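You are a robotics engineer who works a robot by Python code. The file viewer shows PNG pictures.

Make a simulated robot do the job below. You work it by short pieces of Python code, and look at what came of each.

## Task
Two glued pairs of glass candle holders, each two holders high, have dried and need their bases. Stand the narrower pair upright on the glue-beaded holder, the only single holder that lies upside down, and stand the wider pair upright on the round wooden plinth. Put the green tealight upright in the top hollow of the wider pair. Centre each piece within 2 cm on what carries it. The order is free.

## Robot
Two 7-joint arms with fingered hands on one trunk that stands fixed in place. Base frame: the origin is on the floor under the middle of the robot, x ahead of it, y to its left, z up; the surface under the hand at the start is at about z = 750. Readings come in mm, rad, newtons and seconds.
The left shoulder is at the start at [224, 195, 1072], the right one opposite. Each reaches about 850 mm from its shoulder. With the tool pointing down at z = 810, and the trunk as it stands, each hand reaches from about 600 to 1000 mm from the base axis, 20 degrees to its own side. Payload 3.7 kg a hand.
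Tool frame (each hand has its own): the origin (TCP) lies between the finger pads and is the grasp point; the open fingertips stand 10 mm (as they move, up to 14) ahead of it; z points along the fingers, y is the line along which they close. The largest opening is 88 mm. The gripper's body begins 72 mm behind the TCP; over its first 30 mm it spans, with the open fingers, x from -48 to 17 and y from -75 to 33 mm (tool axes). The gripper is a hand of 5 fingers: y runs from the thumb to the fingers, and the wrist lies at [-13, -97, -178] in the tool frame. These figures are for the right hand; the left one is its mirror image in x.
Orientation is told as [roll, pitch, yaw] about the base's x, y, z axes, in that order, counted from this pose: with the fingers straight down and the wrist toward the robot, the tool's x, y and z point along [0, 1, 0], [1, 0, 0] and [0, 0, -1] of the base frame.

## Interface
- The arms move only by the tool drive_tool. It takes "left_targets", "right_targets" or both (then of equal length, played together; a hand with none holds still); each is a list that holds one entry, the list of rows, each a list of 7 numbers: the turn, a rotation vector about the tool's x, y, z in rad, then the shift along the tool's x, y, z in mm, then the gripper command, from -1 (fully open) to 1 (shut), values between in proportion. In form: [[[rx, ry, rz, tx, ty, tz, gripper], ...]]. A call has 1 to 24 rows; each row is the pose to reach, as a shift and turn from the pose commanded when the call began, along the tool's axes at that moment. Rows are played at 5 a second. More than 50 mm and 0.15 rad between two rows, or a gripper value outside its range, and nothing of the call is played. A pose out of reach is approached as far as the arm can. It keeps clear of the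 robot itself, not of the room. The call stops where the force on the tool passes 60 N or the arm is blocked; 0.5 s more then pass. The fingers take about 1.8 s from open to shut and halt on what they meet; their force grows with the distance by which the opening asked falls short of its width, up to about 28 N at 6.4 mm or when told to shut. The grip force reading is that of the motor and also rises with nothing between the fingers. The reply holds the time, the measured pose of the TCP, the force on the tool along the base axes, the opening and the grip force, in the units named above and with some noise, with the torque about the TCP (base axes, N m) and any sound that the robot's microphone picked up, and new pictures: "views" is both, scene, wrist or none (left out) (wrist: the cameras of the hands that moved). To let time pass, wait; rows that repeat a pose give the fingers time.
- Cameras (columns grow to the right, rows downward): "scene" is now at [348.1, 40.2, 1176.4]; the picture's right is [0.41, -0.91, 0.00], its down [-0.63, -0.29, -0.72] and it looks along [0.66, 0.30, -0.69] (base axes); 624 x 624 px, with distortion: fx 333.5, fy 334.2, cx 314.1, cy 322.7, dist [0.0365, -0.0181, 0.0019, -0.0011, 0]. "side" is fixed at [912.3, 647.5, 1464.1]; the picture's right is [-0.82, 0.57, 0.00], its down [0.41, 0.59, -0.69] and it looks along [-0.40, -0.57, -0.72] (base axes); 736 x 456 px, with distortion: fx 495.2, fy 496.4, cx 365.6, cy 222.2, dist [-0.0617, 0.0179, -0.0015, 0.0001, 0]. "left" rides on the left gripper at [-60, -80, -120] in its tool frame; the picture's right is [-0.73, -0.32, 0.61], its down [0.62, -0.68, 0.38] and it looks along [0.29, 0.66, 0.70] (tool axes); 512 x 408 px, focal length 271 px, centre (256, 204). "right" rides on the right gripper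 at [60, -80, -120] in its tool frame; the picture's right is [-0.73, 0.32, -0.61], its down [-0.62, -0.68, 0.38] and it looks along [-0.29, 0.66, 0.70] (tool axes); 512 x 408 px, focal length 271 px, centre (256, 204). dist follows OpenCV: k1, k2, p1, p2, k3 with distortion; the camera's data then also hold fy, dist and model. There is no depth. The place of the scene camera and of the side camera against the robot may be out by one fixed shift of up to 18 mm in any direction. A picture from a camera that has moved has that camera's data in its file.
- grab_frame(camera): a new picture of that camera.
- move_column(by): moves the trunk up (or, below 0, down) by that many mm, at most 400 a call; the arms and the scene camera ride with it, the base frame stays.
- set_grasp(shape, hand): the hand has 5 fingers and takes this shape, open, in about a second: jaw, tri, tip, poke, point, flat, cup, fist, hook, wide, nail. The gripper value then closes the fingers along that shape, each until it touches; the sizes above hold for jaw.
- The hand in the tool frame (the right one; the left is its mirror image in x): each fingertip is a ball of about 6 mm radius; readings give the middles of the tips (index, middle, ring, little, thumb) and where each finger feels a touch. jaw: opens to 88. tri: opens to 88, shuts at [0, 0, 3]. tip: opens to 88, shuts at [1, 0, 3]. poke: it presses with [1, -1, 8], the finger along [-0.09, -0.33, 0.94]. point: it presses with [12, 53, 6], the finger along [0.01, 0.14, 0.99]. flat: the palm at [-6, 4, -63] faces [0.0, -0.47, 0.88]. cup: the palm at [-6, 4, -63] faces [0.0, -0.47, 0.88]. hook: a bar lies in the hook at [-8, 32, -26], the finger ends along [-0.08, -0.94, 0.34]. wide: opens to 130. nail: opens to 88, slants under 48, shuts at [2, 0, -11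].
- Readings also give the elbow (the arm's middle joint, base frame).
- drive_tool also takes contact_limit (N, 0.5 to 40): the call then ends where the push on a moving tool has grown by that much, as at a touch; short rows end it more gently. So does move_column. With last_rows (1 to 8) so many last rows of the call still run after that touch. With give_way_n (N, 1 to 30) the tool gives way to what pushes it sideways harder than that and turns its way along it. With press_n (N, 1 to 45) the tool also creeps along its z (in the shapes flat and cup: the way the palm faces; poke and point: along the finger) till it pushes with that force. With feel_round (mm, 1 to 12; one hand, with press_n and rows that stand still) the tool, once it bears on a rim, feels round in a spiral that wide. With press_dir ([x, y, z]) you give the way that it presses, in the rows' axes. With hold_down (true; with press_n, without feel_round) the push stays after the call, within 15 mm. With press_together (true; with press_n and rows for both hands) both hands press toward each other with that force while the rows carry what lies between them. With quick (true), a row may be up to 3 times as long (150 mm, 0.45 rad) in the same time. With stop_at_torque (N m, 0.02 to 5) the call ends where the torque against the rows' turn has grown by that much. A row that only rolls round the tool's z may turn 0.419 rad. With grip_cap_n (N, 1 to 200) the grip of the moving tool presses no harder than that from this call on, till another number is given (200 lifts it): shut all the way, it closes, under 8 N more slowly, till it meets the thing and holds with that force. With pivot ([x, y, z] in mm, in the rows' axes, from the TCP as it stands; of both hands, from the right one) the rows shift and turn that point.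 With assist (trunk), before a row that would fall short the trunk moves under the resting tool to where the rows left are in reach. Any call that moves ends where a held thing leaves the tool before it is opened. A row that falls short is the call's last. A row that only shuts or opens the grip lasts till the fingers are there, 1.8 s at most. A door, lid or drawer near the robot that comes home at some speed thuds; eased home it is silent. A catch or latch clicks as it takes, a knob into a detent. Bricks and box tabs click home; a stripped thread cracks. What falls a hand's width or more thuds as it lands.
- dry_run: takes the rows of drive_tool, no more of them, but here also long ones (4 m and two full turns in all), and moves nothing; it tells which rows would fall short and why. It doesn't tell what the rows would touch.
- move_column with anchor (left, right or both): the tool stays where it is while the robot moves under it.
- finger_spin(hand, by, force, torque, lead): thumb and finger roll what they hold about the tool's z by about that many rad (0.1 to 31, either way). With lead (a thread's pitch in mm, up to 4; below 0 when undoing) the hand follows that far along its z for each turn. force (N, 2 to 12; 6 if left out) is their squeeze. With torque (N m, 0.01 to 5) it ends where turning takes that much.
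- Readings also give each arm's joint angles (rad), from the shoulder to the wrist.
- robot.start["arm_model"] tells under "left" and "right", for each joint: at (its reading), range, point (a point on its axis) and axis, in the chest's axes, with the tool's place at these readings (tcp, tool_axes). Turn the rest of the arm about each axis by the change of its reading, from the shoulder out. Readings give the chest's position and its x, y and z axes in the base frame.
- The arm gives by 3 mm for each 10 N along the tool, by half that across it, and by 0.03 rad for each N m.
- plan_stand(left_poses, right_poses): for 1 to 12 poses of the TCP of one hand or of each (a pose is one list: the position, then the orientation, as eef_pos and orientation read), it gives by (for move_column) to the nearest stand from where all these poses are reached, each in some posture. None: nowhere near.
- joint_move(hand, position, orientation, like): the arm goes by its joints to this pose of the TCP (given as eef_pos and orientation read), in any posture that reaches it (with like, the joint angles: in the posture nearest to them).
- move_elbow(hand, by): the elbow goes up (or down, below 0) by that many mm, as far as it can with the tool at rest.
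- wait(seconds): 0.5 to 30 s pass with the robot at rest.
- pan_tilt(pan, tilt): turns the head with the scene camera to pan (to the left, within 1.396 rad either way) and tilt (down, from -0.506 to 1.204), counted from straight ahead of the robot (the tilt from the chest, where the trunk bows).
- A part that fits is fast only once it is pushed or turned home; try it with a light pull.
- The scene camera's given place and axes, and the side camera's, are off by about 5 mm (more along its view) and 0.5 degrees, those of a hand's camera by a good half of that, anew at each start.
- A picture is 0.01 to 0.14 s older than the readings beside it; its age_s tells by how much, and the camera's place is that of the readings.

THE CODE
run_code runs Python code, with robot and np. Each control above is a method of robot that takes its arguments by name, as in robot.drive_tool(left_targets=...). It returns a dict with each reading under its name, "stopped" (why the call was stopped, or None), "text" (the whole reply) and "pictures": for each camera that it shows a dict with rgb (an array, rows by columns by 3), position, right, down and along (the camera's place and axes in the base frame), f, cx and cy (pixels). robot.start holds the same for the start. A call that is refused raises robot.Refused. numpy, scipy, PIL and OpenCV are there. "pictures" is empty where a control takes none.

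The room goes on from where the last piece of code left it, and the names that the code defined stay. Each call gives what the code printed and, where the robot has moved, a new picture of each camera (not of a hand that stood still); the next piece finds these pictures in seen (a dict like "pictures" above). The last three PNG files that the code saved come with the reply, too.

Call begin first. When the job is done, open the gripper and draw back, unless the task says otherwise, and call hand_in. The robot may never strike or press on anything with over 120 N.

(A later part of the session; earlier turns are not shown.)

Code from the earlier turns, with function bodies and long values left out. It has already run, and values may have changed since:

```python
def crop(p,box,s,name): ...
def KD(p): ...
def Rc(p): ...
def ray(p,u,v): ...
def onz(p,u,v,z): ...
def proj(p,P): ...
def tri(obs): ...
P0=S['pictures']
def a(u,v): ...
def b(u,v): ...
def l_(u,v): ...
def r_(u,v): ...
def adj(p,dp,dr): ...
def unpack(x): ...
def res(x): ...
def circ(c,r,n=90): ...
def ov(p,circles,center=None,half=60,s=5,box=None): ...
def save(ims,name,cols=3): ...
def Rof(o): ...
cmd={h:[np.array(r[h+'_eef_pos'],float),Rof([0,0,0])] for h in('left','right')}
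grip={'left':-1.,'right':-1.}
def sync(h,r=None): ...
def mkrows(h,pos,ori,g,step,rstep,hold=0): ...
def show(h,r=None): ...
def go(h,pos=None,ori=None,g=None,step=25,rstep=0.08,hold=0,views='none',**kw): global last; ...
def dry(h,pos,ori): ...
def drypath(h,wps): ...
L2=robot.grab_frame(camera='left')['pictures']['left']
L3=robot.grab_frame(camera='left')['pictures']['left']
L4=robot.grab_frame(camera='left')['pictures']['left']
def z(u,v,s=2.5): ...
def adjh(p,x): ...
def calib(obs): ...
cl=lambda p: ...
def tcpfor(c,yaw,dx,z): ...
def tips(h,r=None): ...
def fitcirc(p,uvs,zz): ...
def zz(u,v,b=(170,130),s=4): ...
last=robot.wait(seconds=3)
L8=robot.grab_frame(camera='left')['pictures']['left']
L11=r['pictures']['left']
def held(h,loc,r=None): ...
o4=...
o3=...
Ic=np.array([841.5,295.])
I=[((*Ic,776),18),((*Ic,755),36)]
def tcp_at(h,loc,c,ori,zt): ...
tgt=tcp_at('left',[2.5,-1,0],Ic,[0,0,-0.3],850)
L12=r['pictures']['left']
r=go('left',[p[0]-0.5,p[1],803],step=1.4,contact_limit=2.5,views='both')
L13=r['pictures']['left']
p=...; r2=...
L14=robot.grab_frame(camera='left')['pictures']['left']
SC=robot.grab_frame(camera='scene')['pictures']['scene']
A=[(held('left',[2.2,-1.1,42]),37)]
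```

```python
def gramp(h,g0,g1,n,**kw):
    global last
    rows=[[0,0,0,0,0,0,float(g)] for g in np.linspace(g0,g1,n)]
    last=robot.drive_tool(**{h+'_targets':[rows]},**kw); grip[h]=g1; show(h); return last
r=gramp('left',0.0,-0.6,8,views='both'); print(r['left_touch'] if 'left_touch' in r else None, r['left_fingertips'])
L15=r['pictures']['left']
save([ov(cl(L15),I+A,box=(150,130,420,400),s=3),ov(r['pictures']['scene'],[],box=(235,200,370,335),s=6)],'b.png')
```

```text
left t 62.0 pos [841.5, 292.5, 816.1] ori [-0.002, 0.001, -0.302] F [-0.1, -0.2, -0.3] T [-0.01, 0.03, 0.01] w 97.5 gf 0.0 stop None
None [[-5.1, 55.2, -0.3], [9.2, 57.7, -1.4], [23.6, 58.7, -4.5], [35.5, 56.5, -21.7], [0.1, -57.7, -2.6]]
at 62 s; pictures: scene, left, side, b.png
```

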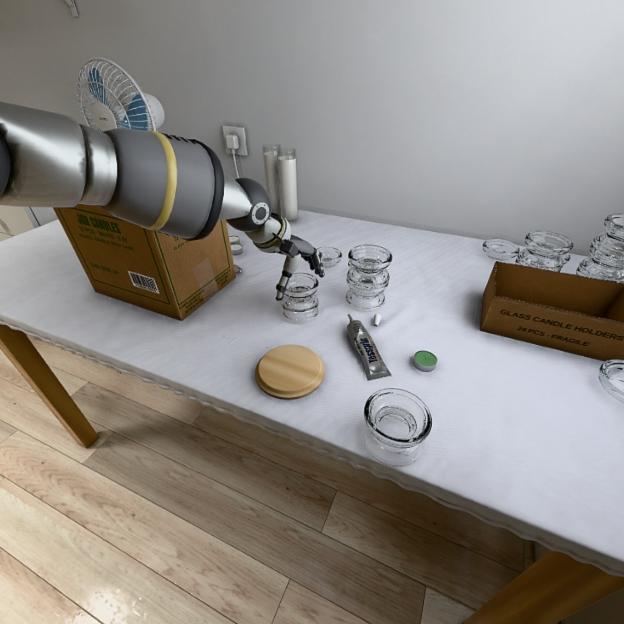

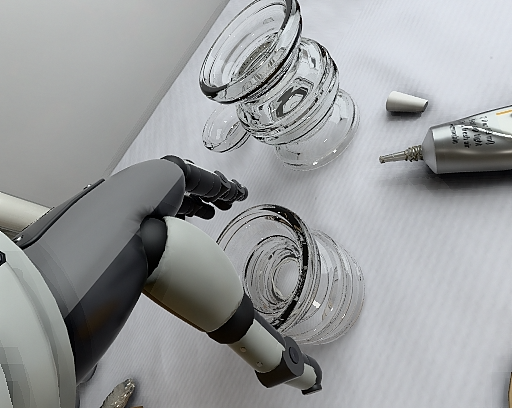

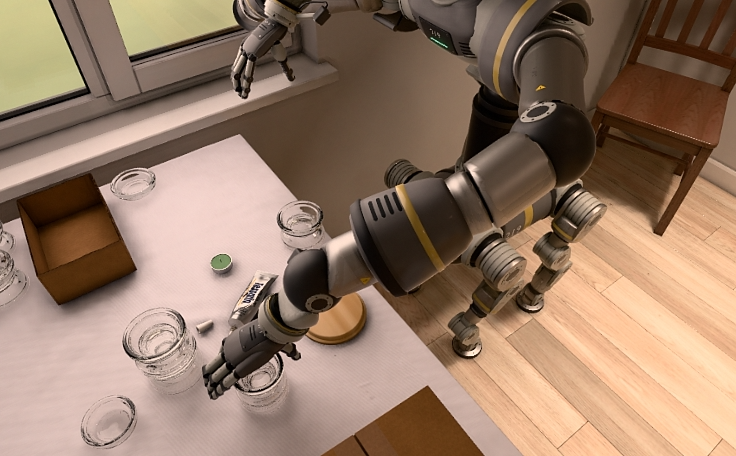

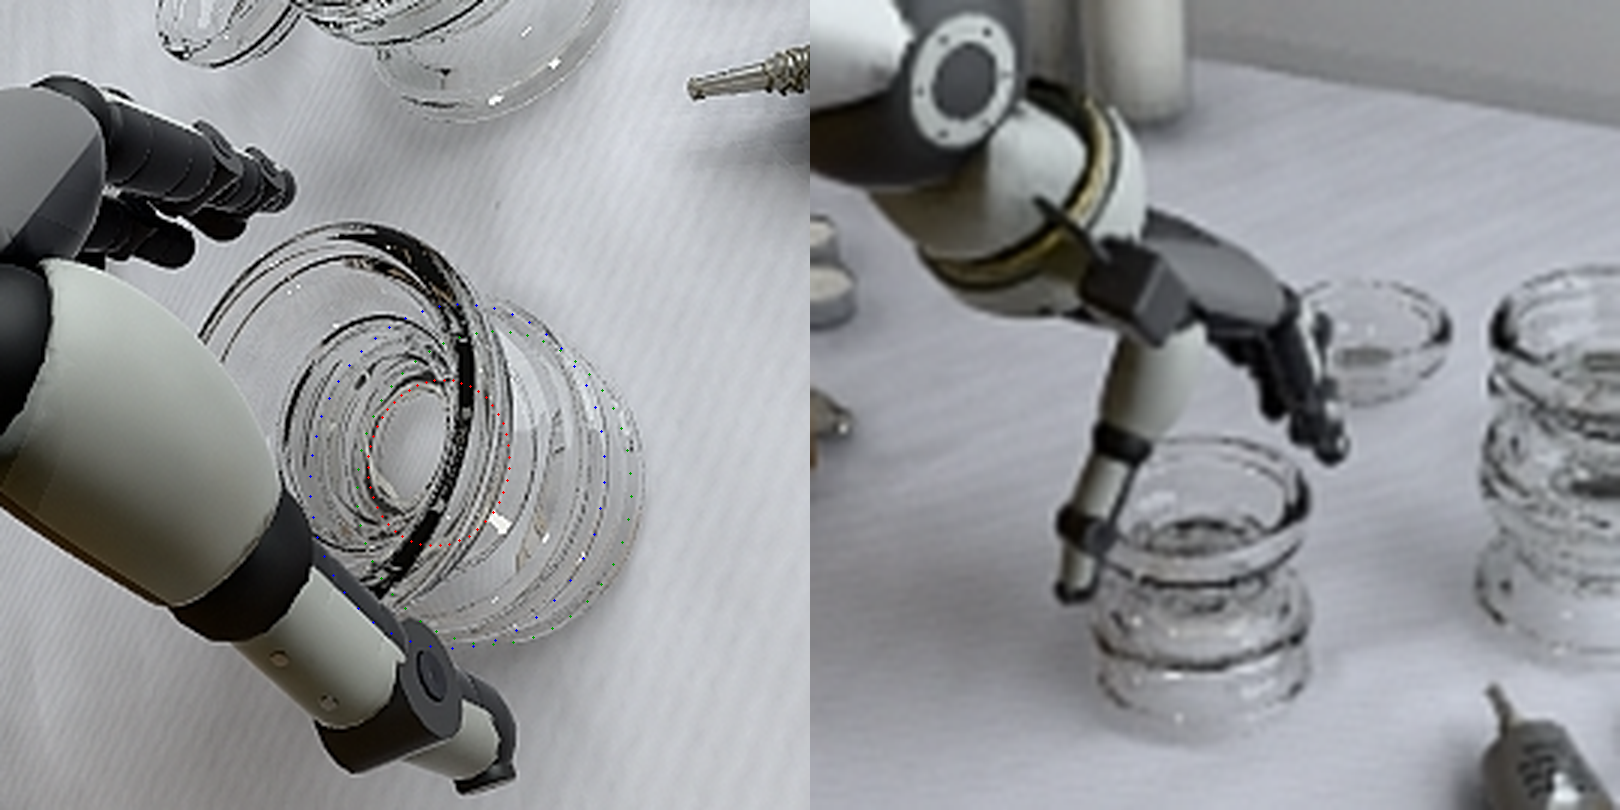

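```python
p=cmd['left'][0].copy()
go('left',p+[0,0,65],step=10,hold=1); L16=robot.grab_frame(camera='left')['pictures']['left']
go('left',[660,290,880],[0,0,-0.3],hold=1); L17=robot.grab_frame(camera='left')['pictures']['left']
go('left',[560,400,900],[0,0,-0.5],hold=1); L18=robot.grab_frame(camera='left')['pictures']['left']
r=go('left',[500,440,930],[0,0,-0.3],hold=1,views='both')
A=[((*Ic,819),38),((*Ic,774),37),((*Ic,755),37)]
save([ov(cl(q),A,(*Ic,790),75,4) for q in (L16,L17,L18)],'a.png')
crop(L17,(0,0,512,408),2.5,'b.png')
```

```text
left t 66.5 pos [842.8, 290.4, 880.7] ori [-0.002, 0.001, -0.302] F [-0.8, 0.1, -0.2] T [0.0, 0.06, 0.01] w 97.5 gf 0.1 stop None
left t 69.0 pos [661.3, 288.6, 879.7] ori [0.0, 0.001, -0.302] F [-0.2, 0.1, -0.2] T [0.0, 0.0, -0.01] w 97.5 gf 0.1 stop None
left t 71.4 pos [561.4, 398.6, 900.2] ori [0.001, -0.003, -0.496] F [0.1, -0.6, 1.3] T [-0.01, 0.04, 0.03] w 97.5 gf 0.2 stop None
left t 73.0 pos [499.9, 438.6, 929.9] ori [0.003, -0.004, -0.298] F [-0.5, 0.0, -0.4] T [0.02, -0.02, 0.01] w 97.5 gf 0.0 stop None
at 73 s; pictures: scene, left, side, a.png, b.png
```

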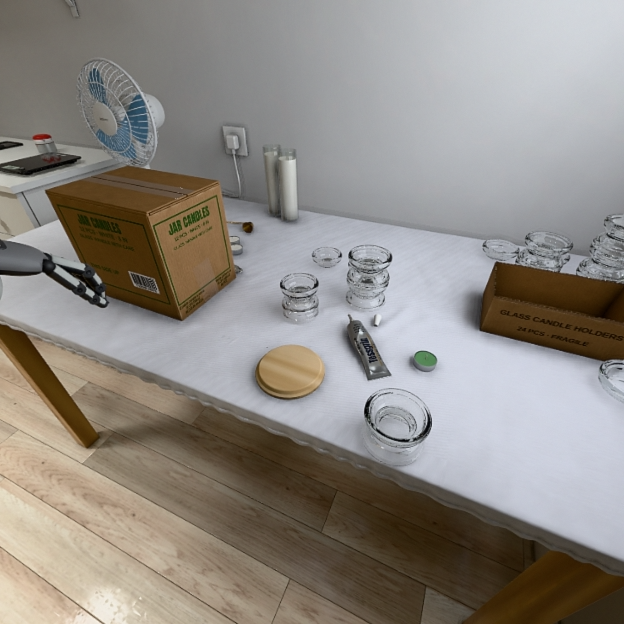

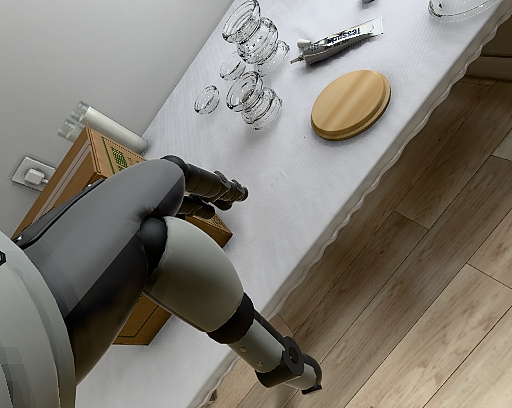

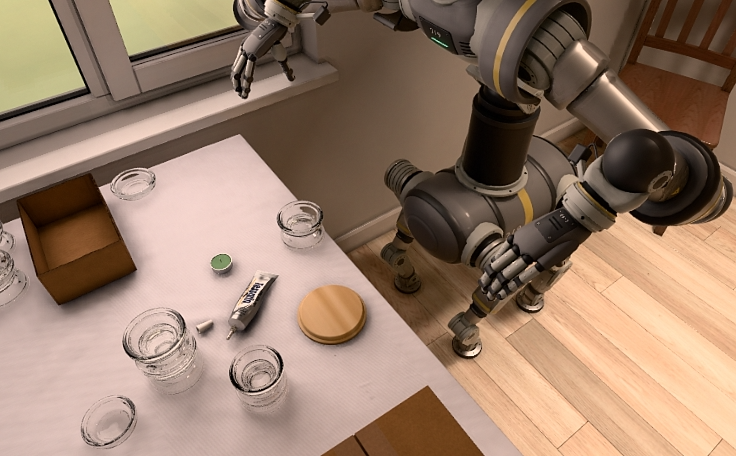

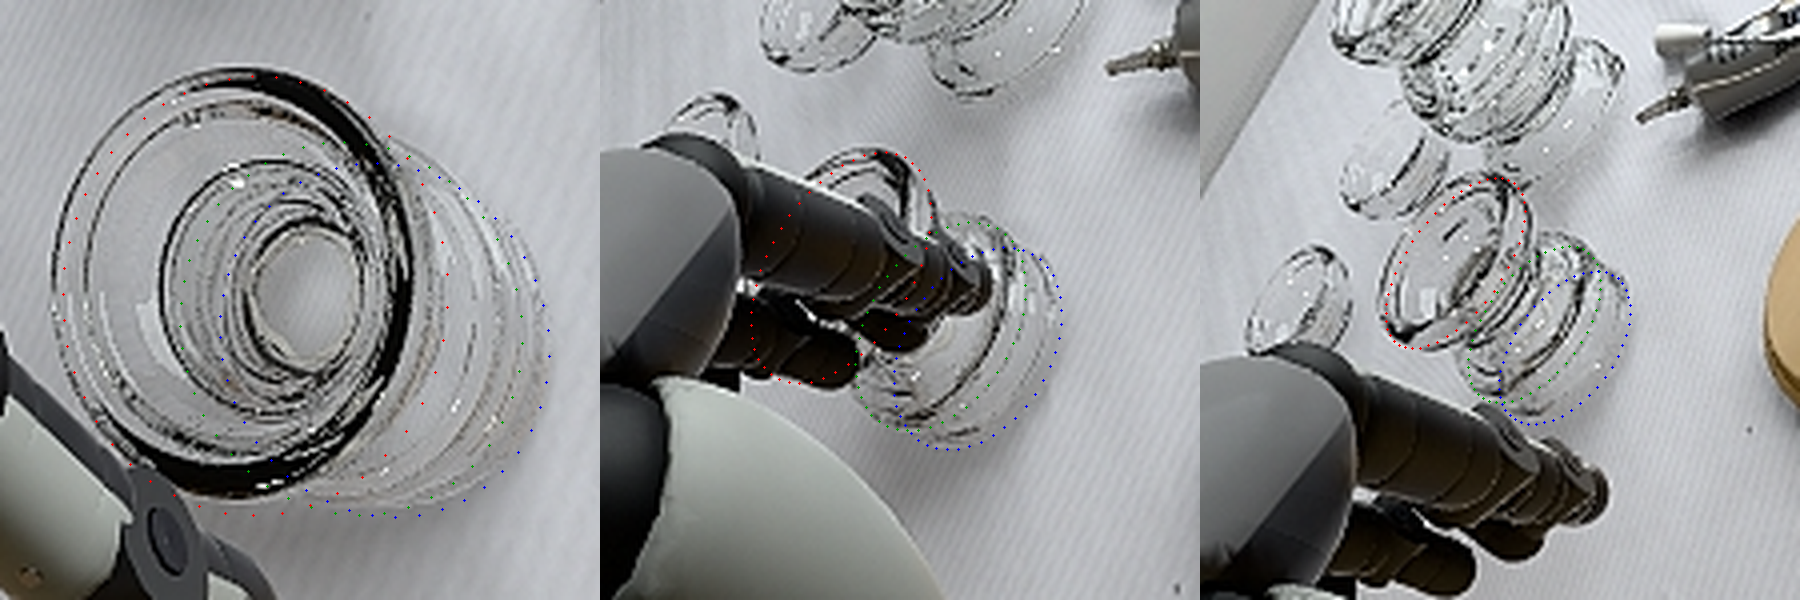

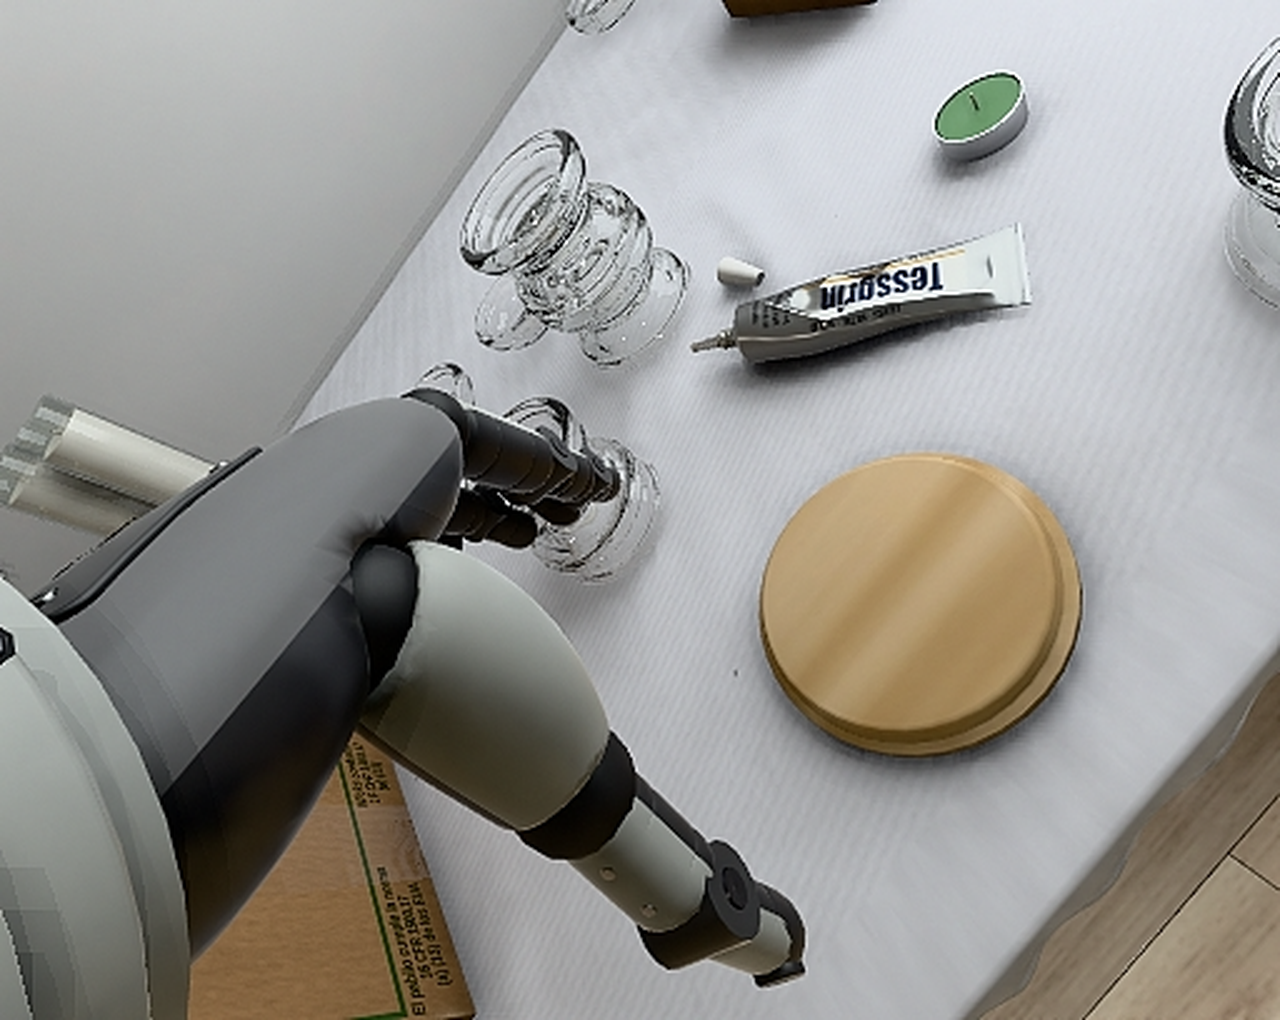

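```python
sync('right'); cmd['right'][1]=Rof([0,0,0])
go('right',[570,10,900],[0,0,0.4],hold=1); print(last['right_elbow']); R1=robot.grab_frame(camera='right')['pictures']['right']
go('right',[640,190,890],[0,0,0.5],hold=1); print(last['right_elbow']); R2=robot.grab_frame(camera='right')['pictures']['right']
r=go('right',[740,30,880],[0,0,0.4],hold=1,views='both'); print(last['right_elbow']); R3=robot.grab_frame(camera='right')['pictures']['right']
crop(R1,(0,0,512,408),2.5,'a.png');crop(R2,(0,0,512,408),2.5,'b.png');crop(R3,(0,0,512,408),2.5,'c.png')
```

```text
right t 77.3 pos [570.7, 8.2, 902.2] ori [-0.005, -0.001, 0.4] F [1.2, 0.6, -0.4] T [-0.01, 0.0, -0.01] w 87.6 gf 0.0 stop None
[517.1, -330.2, 984.3]
right t 80.1 pos [638.1, 189.1, 888.3] ori [0.001, -0.001, 0.497] F [-0.2, 0.6, -0.8] T [0.02, -0.01, 0.02] w 87.6 gf 0.1 stop None
[549.4, -170.2, 993.4]
right t 82.5 pos [740.1, 30.9, 879.4] ori [0.002, -0.001, 0.399] F [0.0, -0.2, -0.5] T [0.03, -0.03, 0.0] w 87.7 gf 0.1 stop None
[533.4, -294.5, 994.2]
at 83 s; pictures: scene, right, side, a.png, b.png, c.png
```

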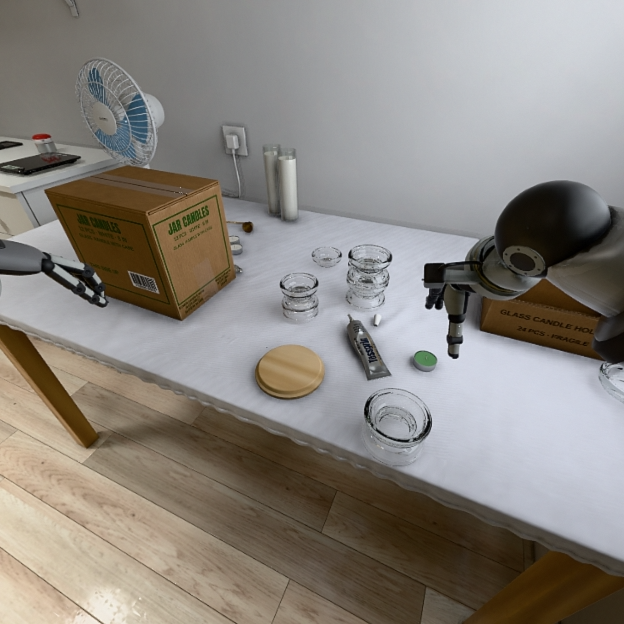

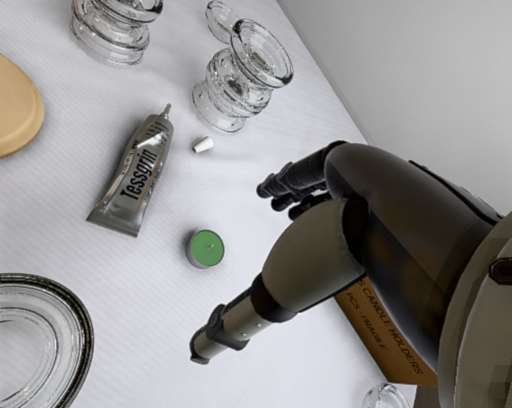

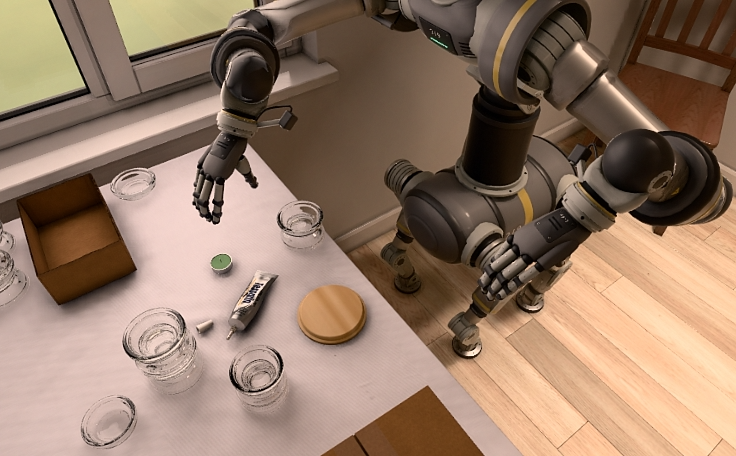

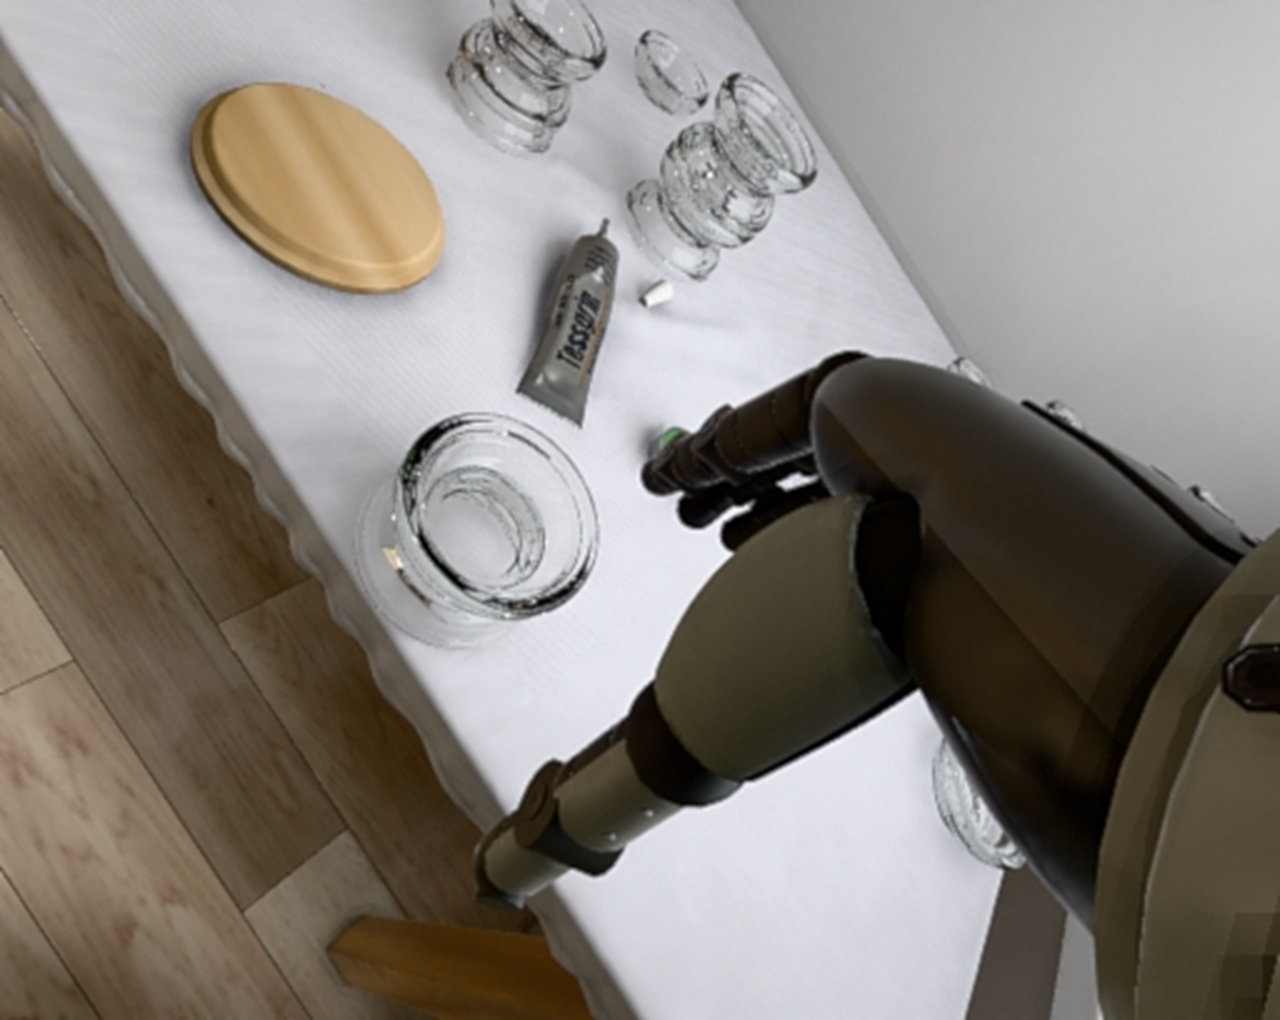

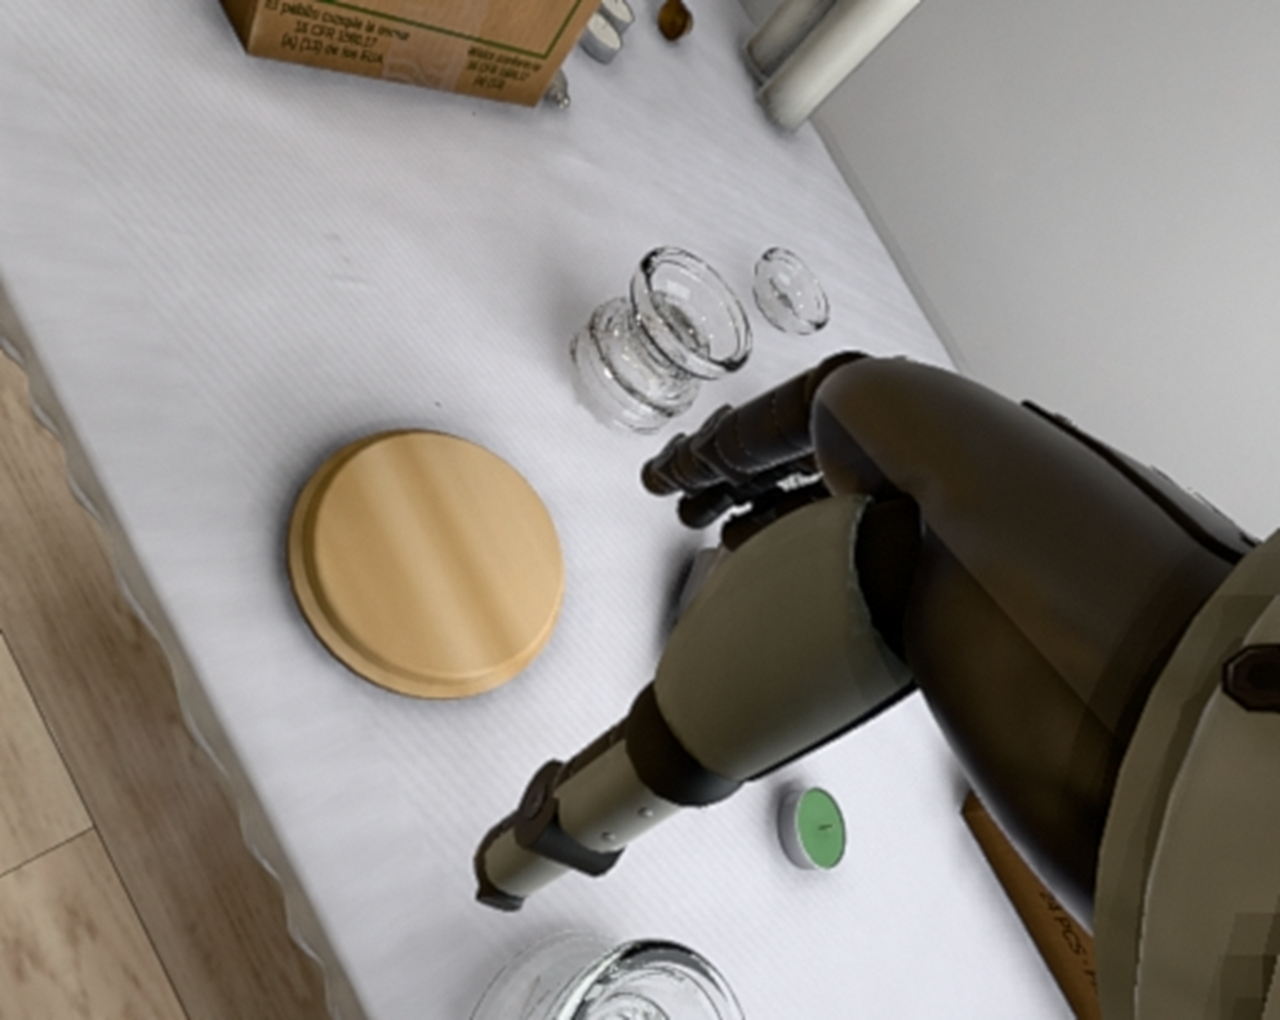

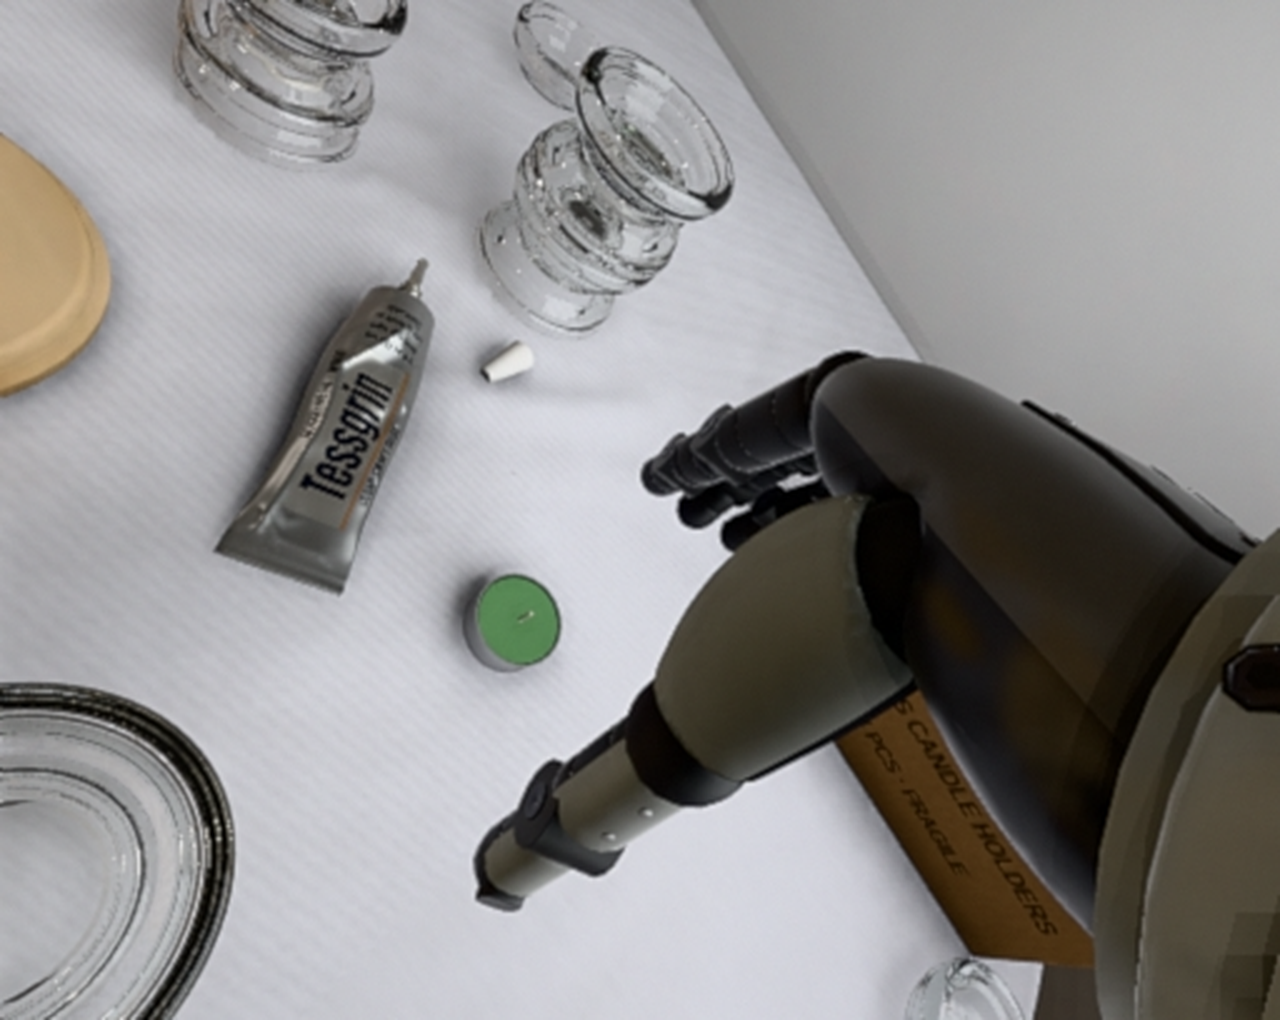

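```python
R0p=P0['right']
obsR={
'tea':[(R0p,r_(515,422)),(R2,z(821,828)),(R3,z(517,620))],
'tip':[(R0p,r_(233,7)),(R1,z(606,221)),(R3,z(424,262))],
'tubeL':[(R0p,r_(126,377)),(R1,z(516,391)),(R3,z(215,551))],
'tubeR':[(R0p,r_(296,416)),(R1,z(582,427)),(R3,z(341,594))],
'capend':[(R0p,r_(380,161)),(R1,z(643,301)),(R3,z(486,376))],
'speck':[(R1,z(321,87)),(R2,z(439,404))],
}
xr=calib(obsR); cr=lambda p: adjh(p,xr)
rimB=[z(*q) for q in [(395,495),(410,445),(445,417),(480,412),(545,435),(585,480),(600,535),(585,585),(550,612),(515,620),(455,600),(410,550)]]
for h in (797,800,803): print('B',h,fitcirc(cr(R1),rimB,h))
botB=[z(*q) for q in [(375,490),(356,545),(372,600),(410,635),(455,648),(500,637)]]
print('Bbot',fitcirc(cr(R1),botB,755))
pl=[z(*q) for q in [(288,550),(305,480),(350,442),(410,428),(300,610),(345,668),(430,699),(500,685),(548,635)]]
print('plinth R2',fitcirc(cr(R2),pl,756))
pl=[z(*q) for q in [(760,620),(790,705),(850,745),(915,757),(1000,735),(1060,675),(1084,595),(1060,520),(1000,468)]]
print('plinth L17',fitcirc(cl(L17),pl,756))
print('plinth top',tri([(cr(R2),*z(438,555)),(cr(R1),*z(326,173)),(cl(L17),*z(910,592)),(cl(L2),*z(922,568))]))
print('tea',tri([(cr(R2),*z(821,828)),(cr(R3),*z(517,620)),(cl(L17),*z(978,107)),(cl(L2),*z(1170,58))]))
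```

```text
raw {'tea': [789.5, 41.1, 770.4], 'tip': [842.4, 191.9, 780.0], 'tubeL': [715.8, 114.5, 760.0], 'tubeR': [741.9, 82.6, 760.7], 'capend': [849.3, 139.9, 765.8], 'speck': [720.5, 307.4, 753.8]} 22.651092195184276
[ 6.523e-01  7.924e-01  1.077e-01 -2.400e-03 -6.000e-04 -6.600e-03] 4.243094929106316
tea [788.7  39.4 770. ]
tip [840.6 190.2 778.7]
tubeL [715.2 112.9 758. ]
tubeR [741.4  81.2 758.9]
capend [848.  138.4 764.2]
speck [720.4 306.3 751.2]
B 797 (array([640.5,  54.9,  45.5]), array([ 0.2, -0.1, -0.1, -0.5,  0.1,  0.5,  0.3, -0.3, -0.7,  0.2,  0.3,
        0.2]))
B 800 (array([638.3,  54.6,  44.9]), array([ 0.2, -0.1, -0.1, -0.4,  0.1,  0.5,  0.3, -0.3, -0.7,  0.2,  0.3,
        0.2]))
B 803 (array([636.1,  54.3,  44.3]), array([ 0.2, -0.1, -0.1, -0.4,  0.1,  0.5,  0.3, -0.3, -0.7,  0.2,  0.3,
        0.2]))
Bbot (array([634.9,  53.9,  42.7]), array([ 0.2, -0.4,  0.2,  0.1,  0.1, -0.1]))
plinth R2 (array([682.7, 239.8,  58.3]), array([-0.9,  0.2, -0.1,  0.3, -0. ,  0.6,  0. ,  0.1, -0.4]))
plinth L17 (array([687.2, 238.7,  58.3]), array([-0.5,  0.9, -0.2, -0.3,  0.1, -0.3,  0.2,  0. ,  0.1]))
plinth top (array([675.8, 236.8, 771.2]), [array([ 2.9, -0.1]), array([-0.1,  0.1]), array([0.9, 0.4]), array([-0.2,  2.2])])
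tea (array([790.9,  39.4, 768.6]), [array([-0.2, -0.7]), array([ 1.1, -1.1]), array([ 1.6, -0.1]), array([ 0.4, -0.1])])
at 83 s; pictures: none, as the robot has not moved
```

```python
last=robot.set_grasp(shape='wide',hand='right')
Bc=np.array([635.8,54.2]); oB=[0,0,0.5]
r=go('right',tcp_at('right',[-2.5,-1,0],Bc,oB,842),oB,g=-0.9,step=15,hold=2,views='both')
last=robot.wait(seconds=2); R4=robot.grab_frame(camera='right')['pictures']['right']
B=[((*Bc,803),44),((*Bc,755),42.5)]
save([ov(cr(R4),B+[(t,.5) for t in tips('right')],box=(90,130,370,408),s=4)],'a.png')
```

```text
right t 88.8 pos [635.2, 54.9, 842.3] ori [-0.002, -0.003, 0.498] F [0.3, -0.3, -0.4] T [0.0, 0.01, 0.01] w 123.9 gf 0.1 stop None
at 92 s; pictures: scene, right, side, a.png
```

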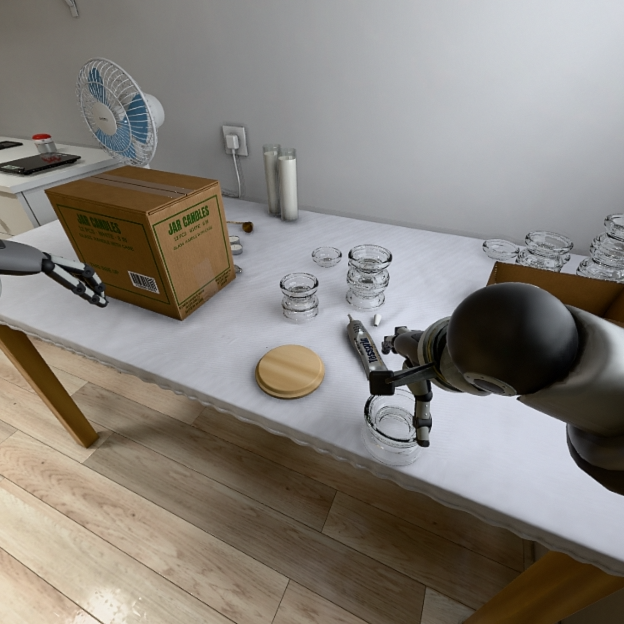

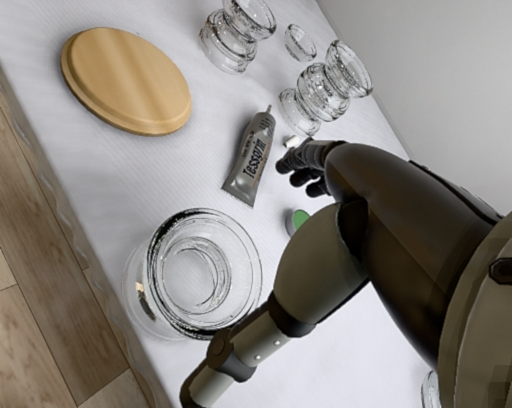

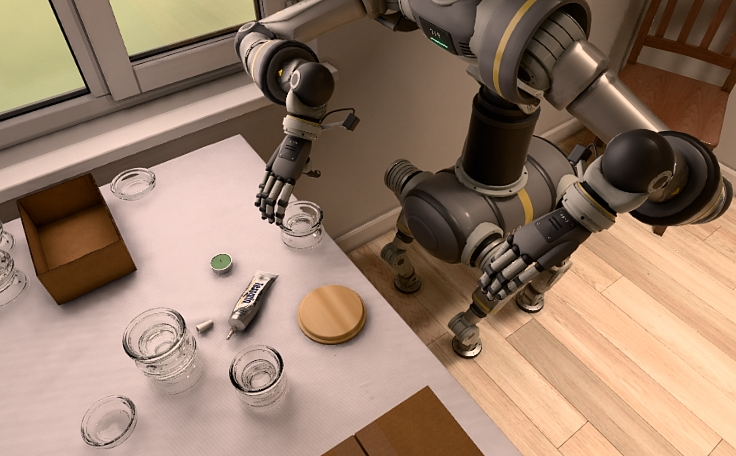

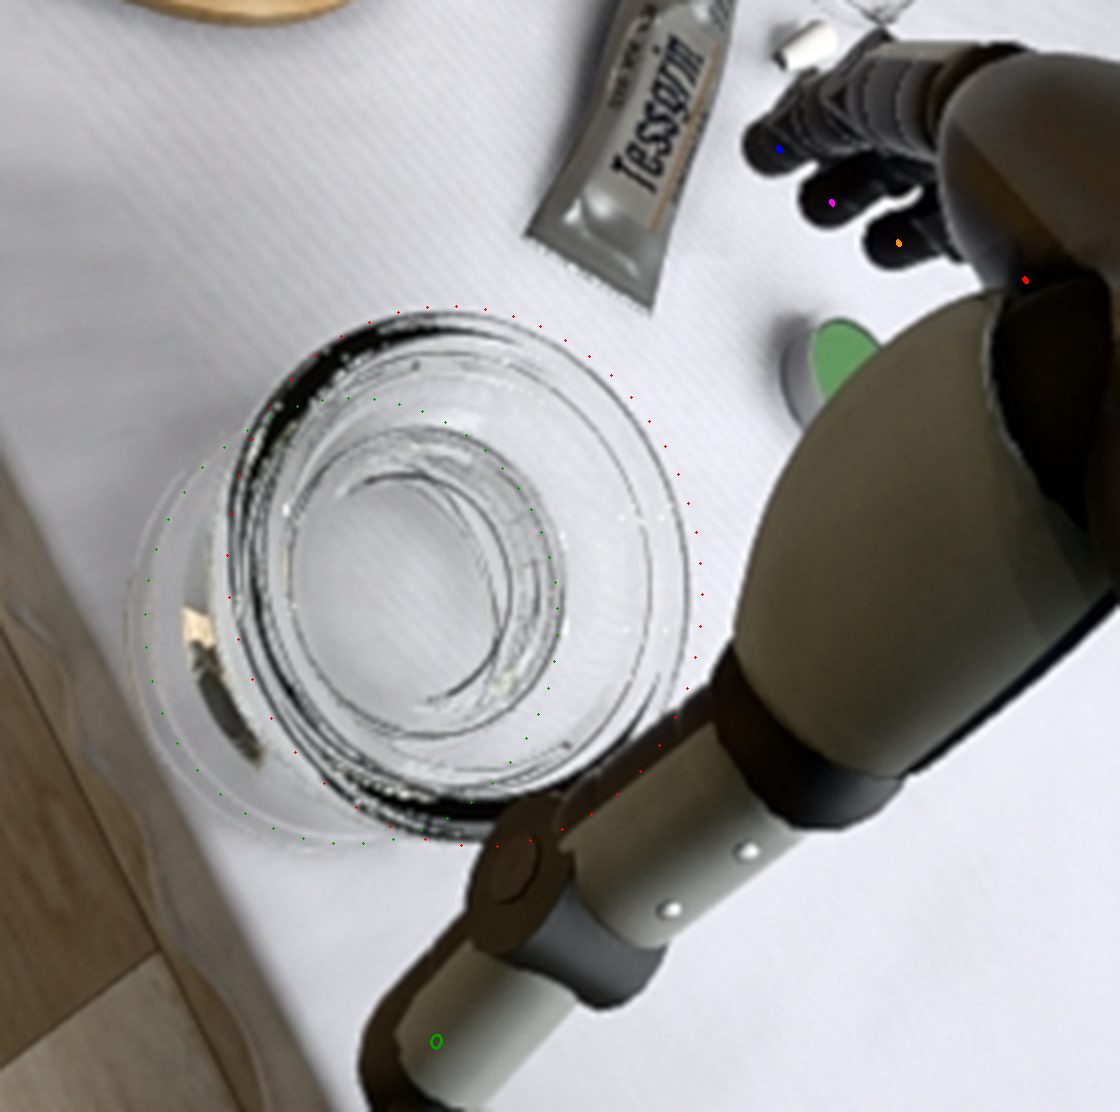

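```python
Bc=np.array([635.2,54.8])
r=go('right',tcp_at('right',[-2.5,-1,0],Bc,oB,797),oB,g=-0.8,step=8,hold=1,contact_limit=4,views='both')
R5=robot.grab_frame(camera='right')['pictures']['right']
B=[((*Bc,801),43.5),((*Bc,755),43)]
print(tips('right').round(1))
save([ov(cr(R5),B+[(t,.5) for t in tips('right')],box=(90,130,370,408),s=4)],'a.png')
```

```text
right t 96.1 pos [634.0, 56.0, 797.3] ori [-0.002, -0.003, 0.498] F [0.1, 0.0, -0.4] T [0.0, 0.02, 0.01] w 117.1 gf 0.1 stop None
[[688.1  90.9 803.6]
 [695.   79.5 803.6]
 [702.3  66.9 806.4]
 [705.1  52.8 824.2]
 [576.7  25.2 804.1]]
at 97 s; pictures: scene, right, side, a.png
```

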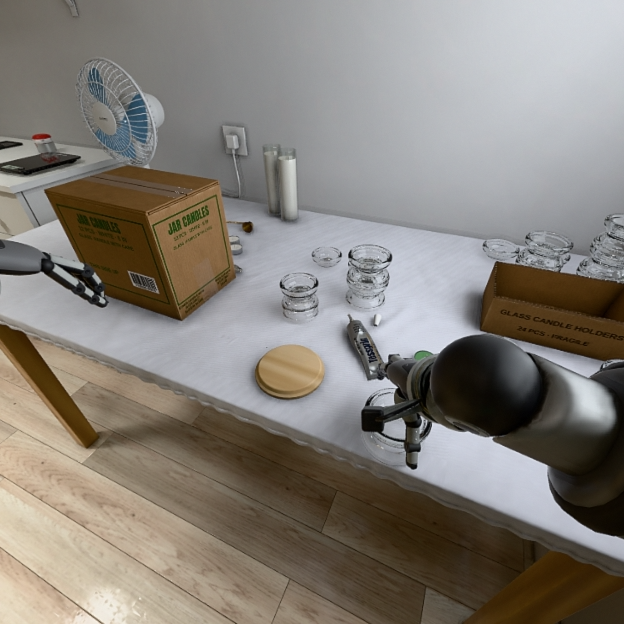

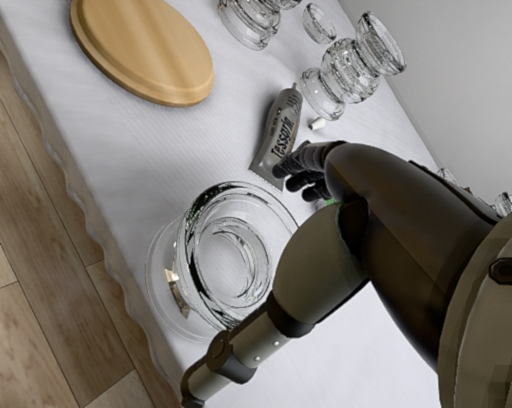

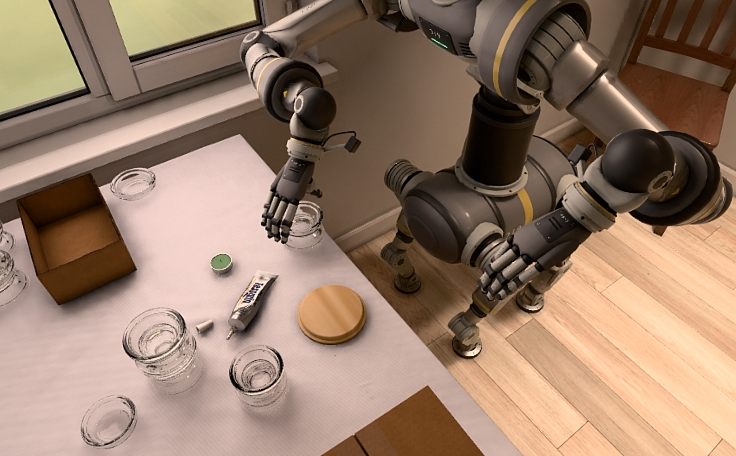

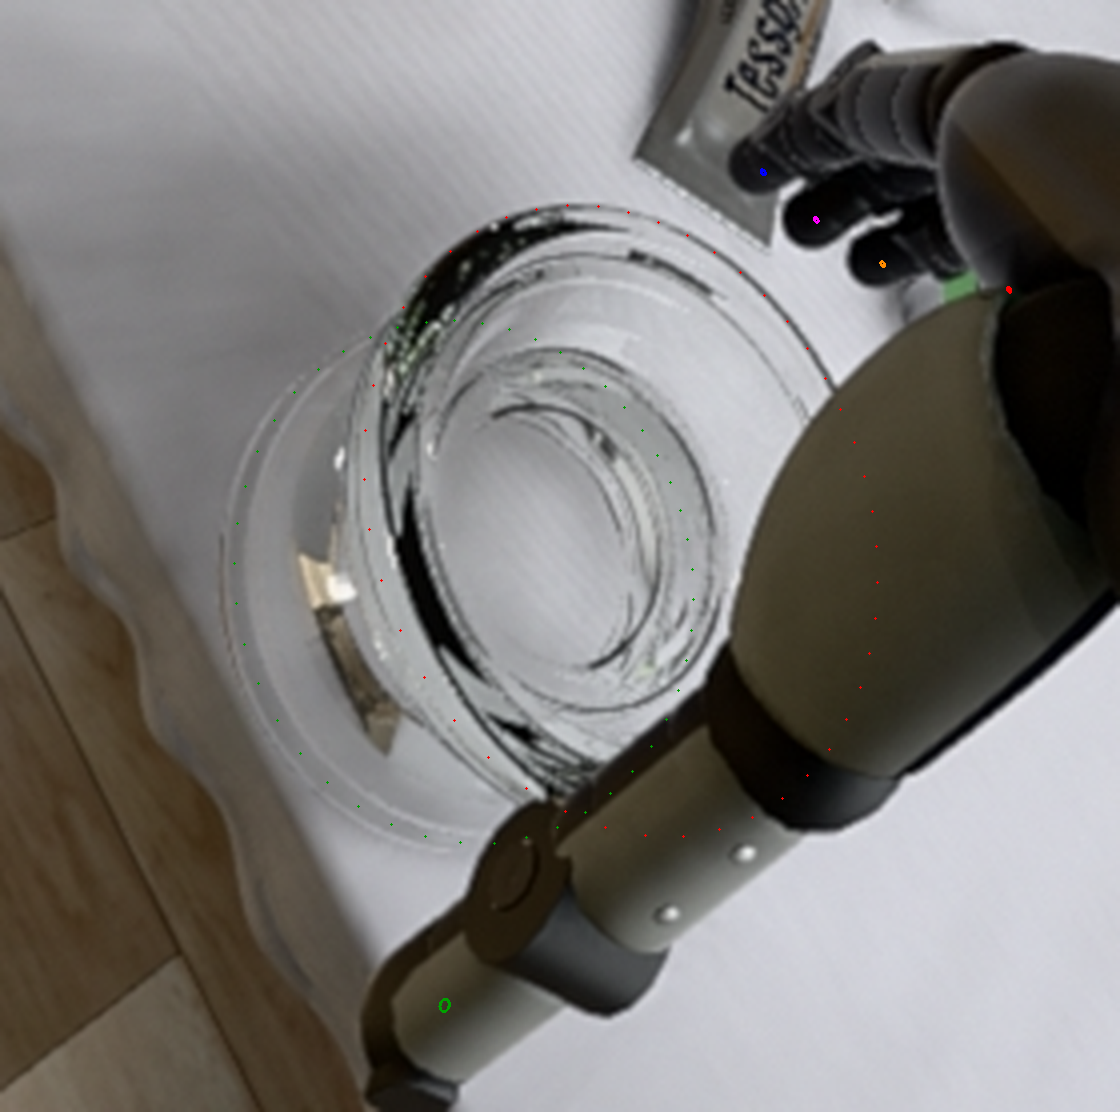

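```python
p=cmd['right'][0].copy()
go('right',p+[0,0,-1.5],g=-0.55,hold=1)
r=go('right',g=1,hold=3,grip_cap_n=17,views='both'); print(r['right_fingertips'],r.get('right_touch'),r['right_mean force'])
R6=r['pictures']['right']
save([ov(cr(R6),B,box=(90,130,370,408),s=4)],'a.png')
```

```text
right t 99.7 pos [634.0, 56.3, 795.8] ori [-0.002, -0.003, 0.498] F [0.1, -0.1, -0.4] T [-0.01, 0.01, 0.02] w 103.7 gf 4.6 stop None
right t 101.8 pos [634.0, 57.3, 796.7] ori [0.0, -0.001, 0.499] F [0.0, -0.2, 2.6] T [0.0, 0.09, 0.04] w 80.3 gf 16.7 stop None
[[5.2, 47.9, 3.0], [-10.3, 43.9, 3.7], [-22.9, 41.6, 1.2], [-35.9, 39.8, -12.4], [0.2, -48.0, 1.6]] [[5.1, 42.0, -4.7], [-9.1, 41.9, 2.6], [-21.7, 38.5, -1.1], None, [-0.3, -42.3, -6.0]] [-0.3, 0.19, 0.53]
at 102 s; pictures: scene, right, side, a.png
```

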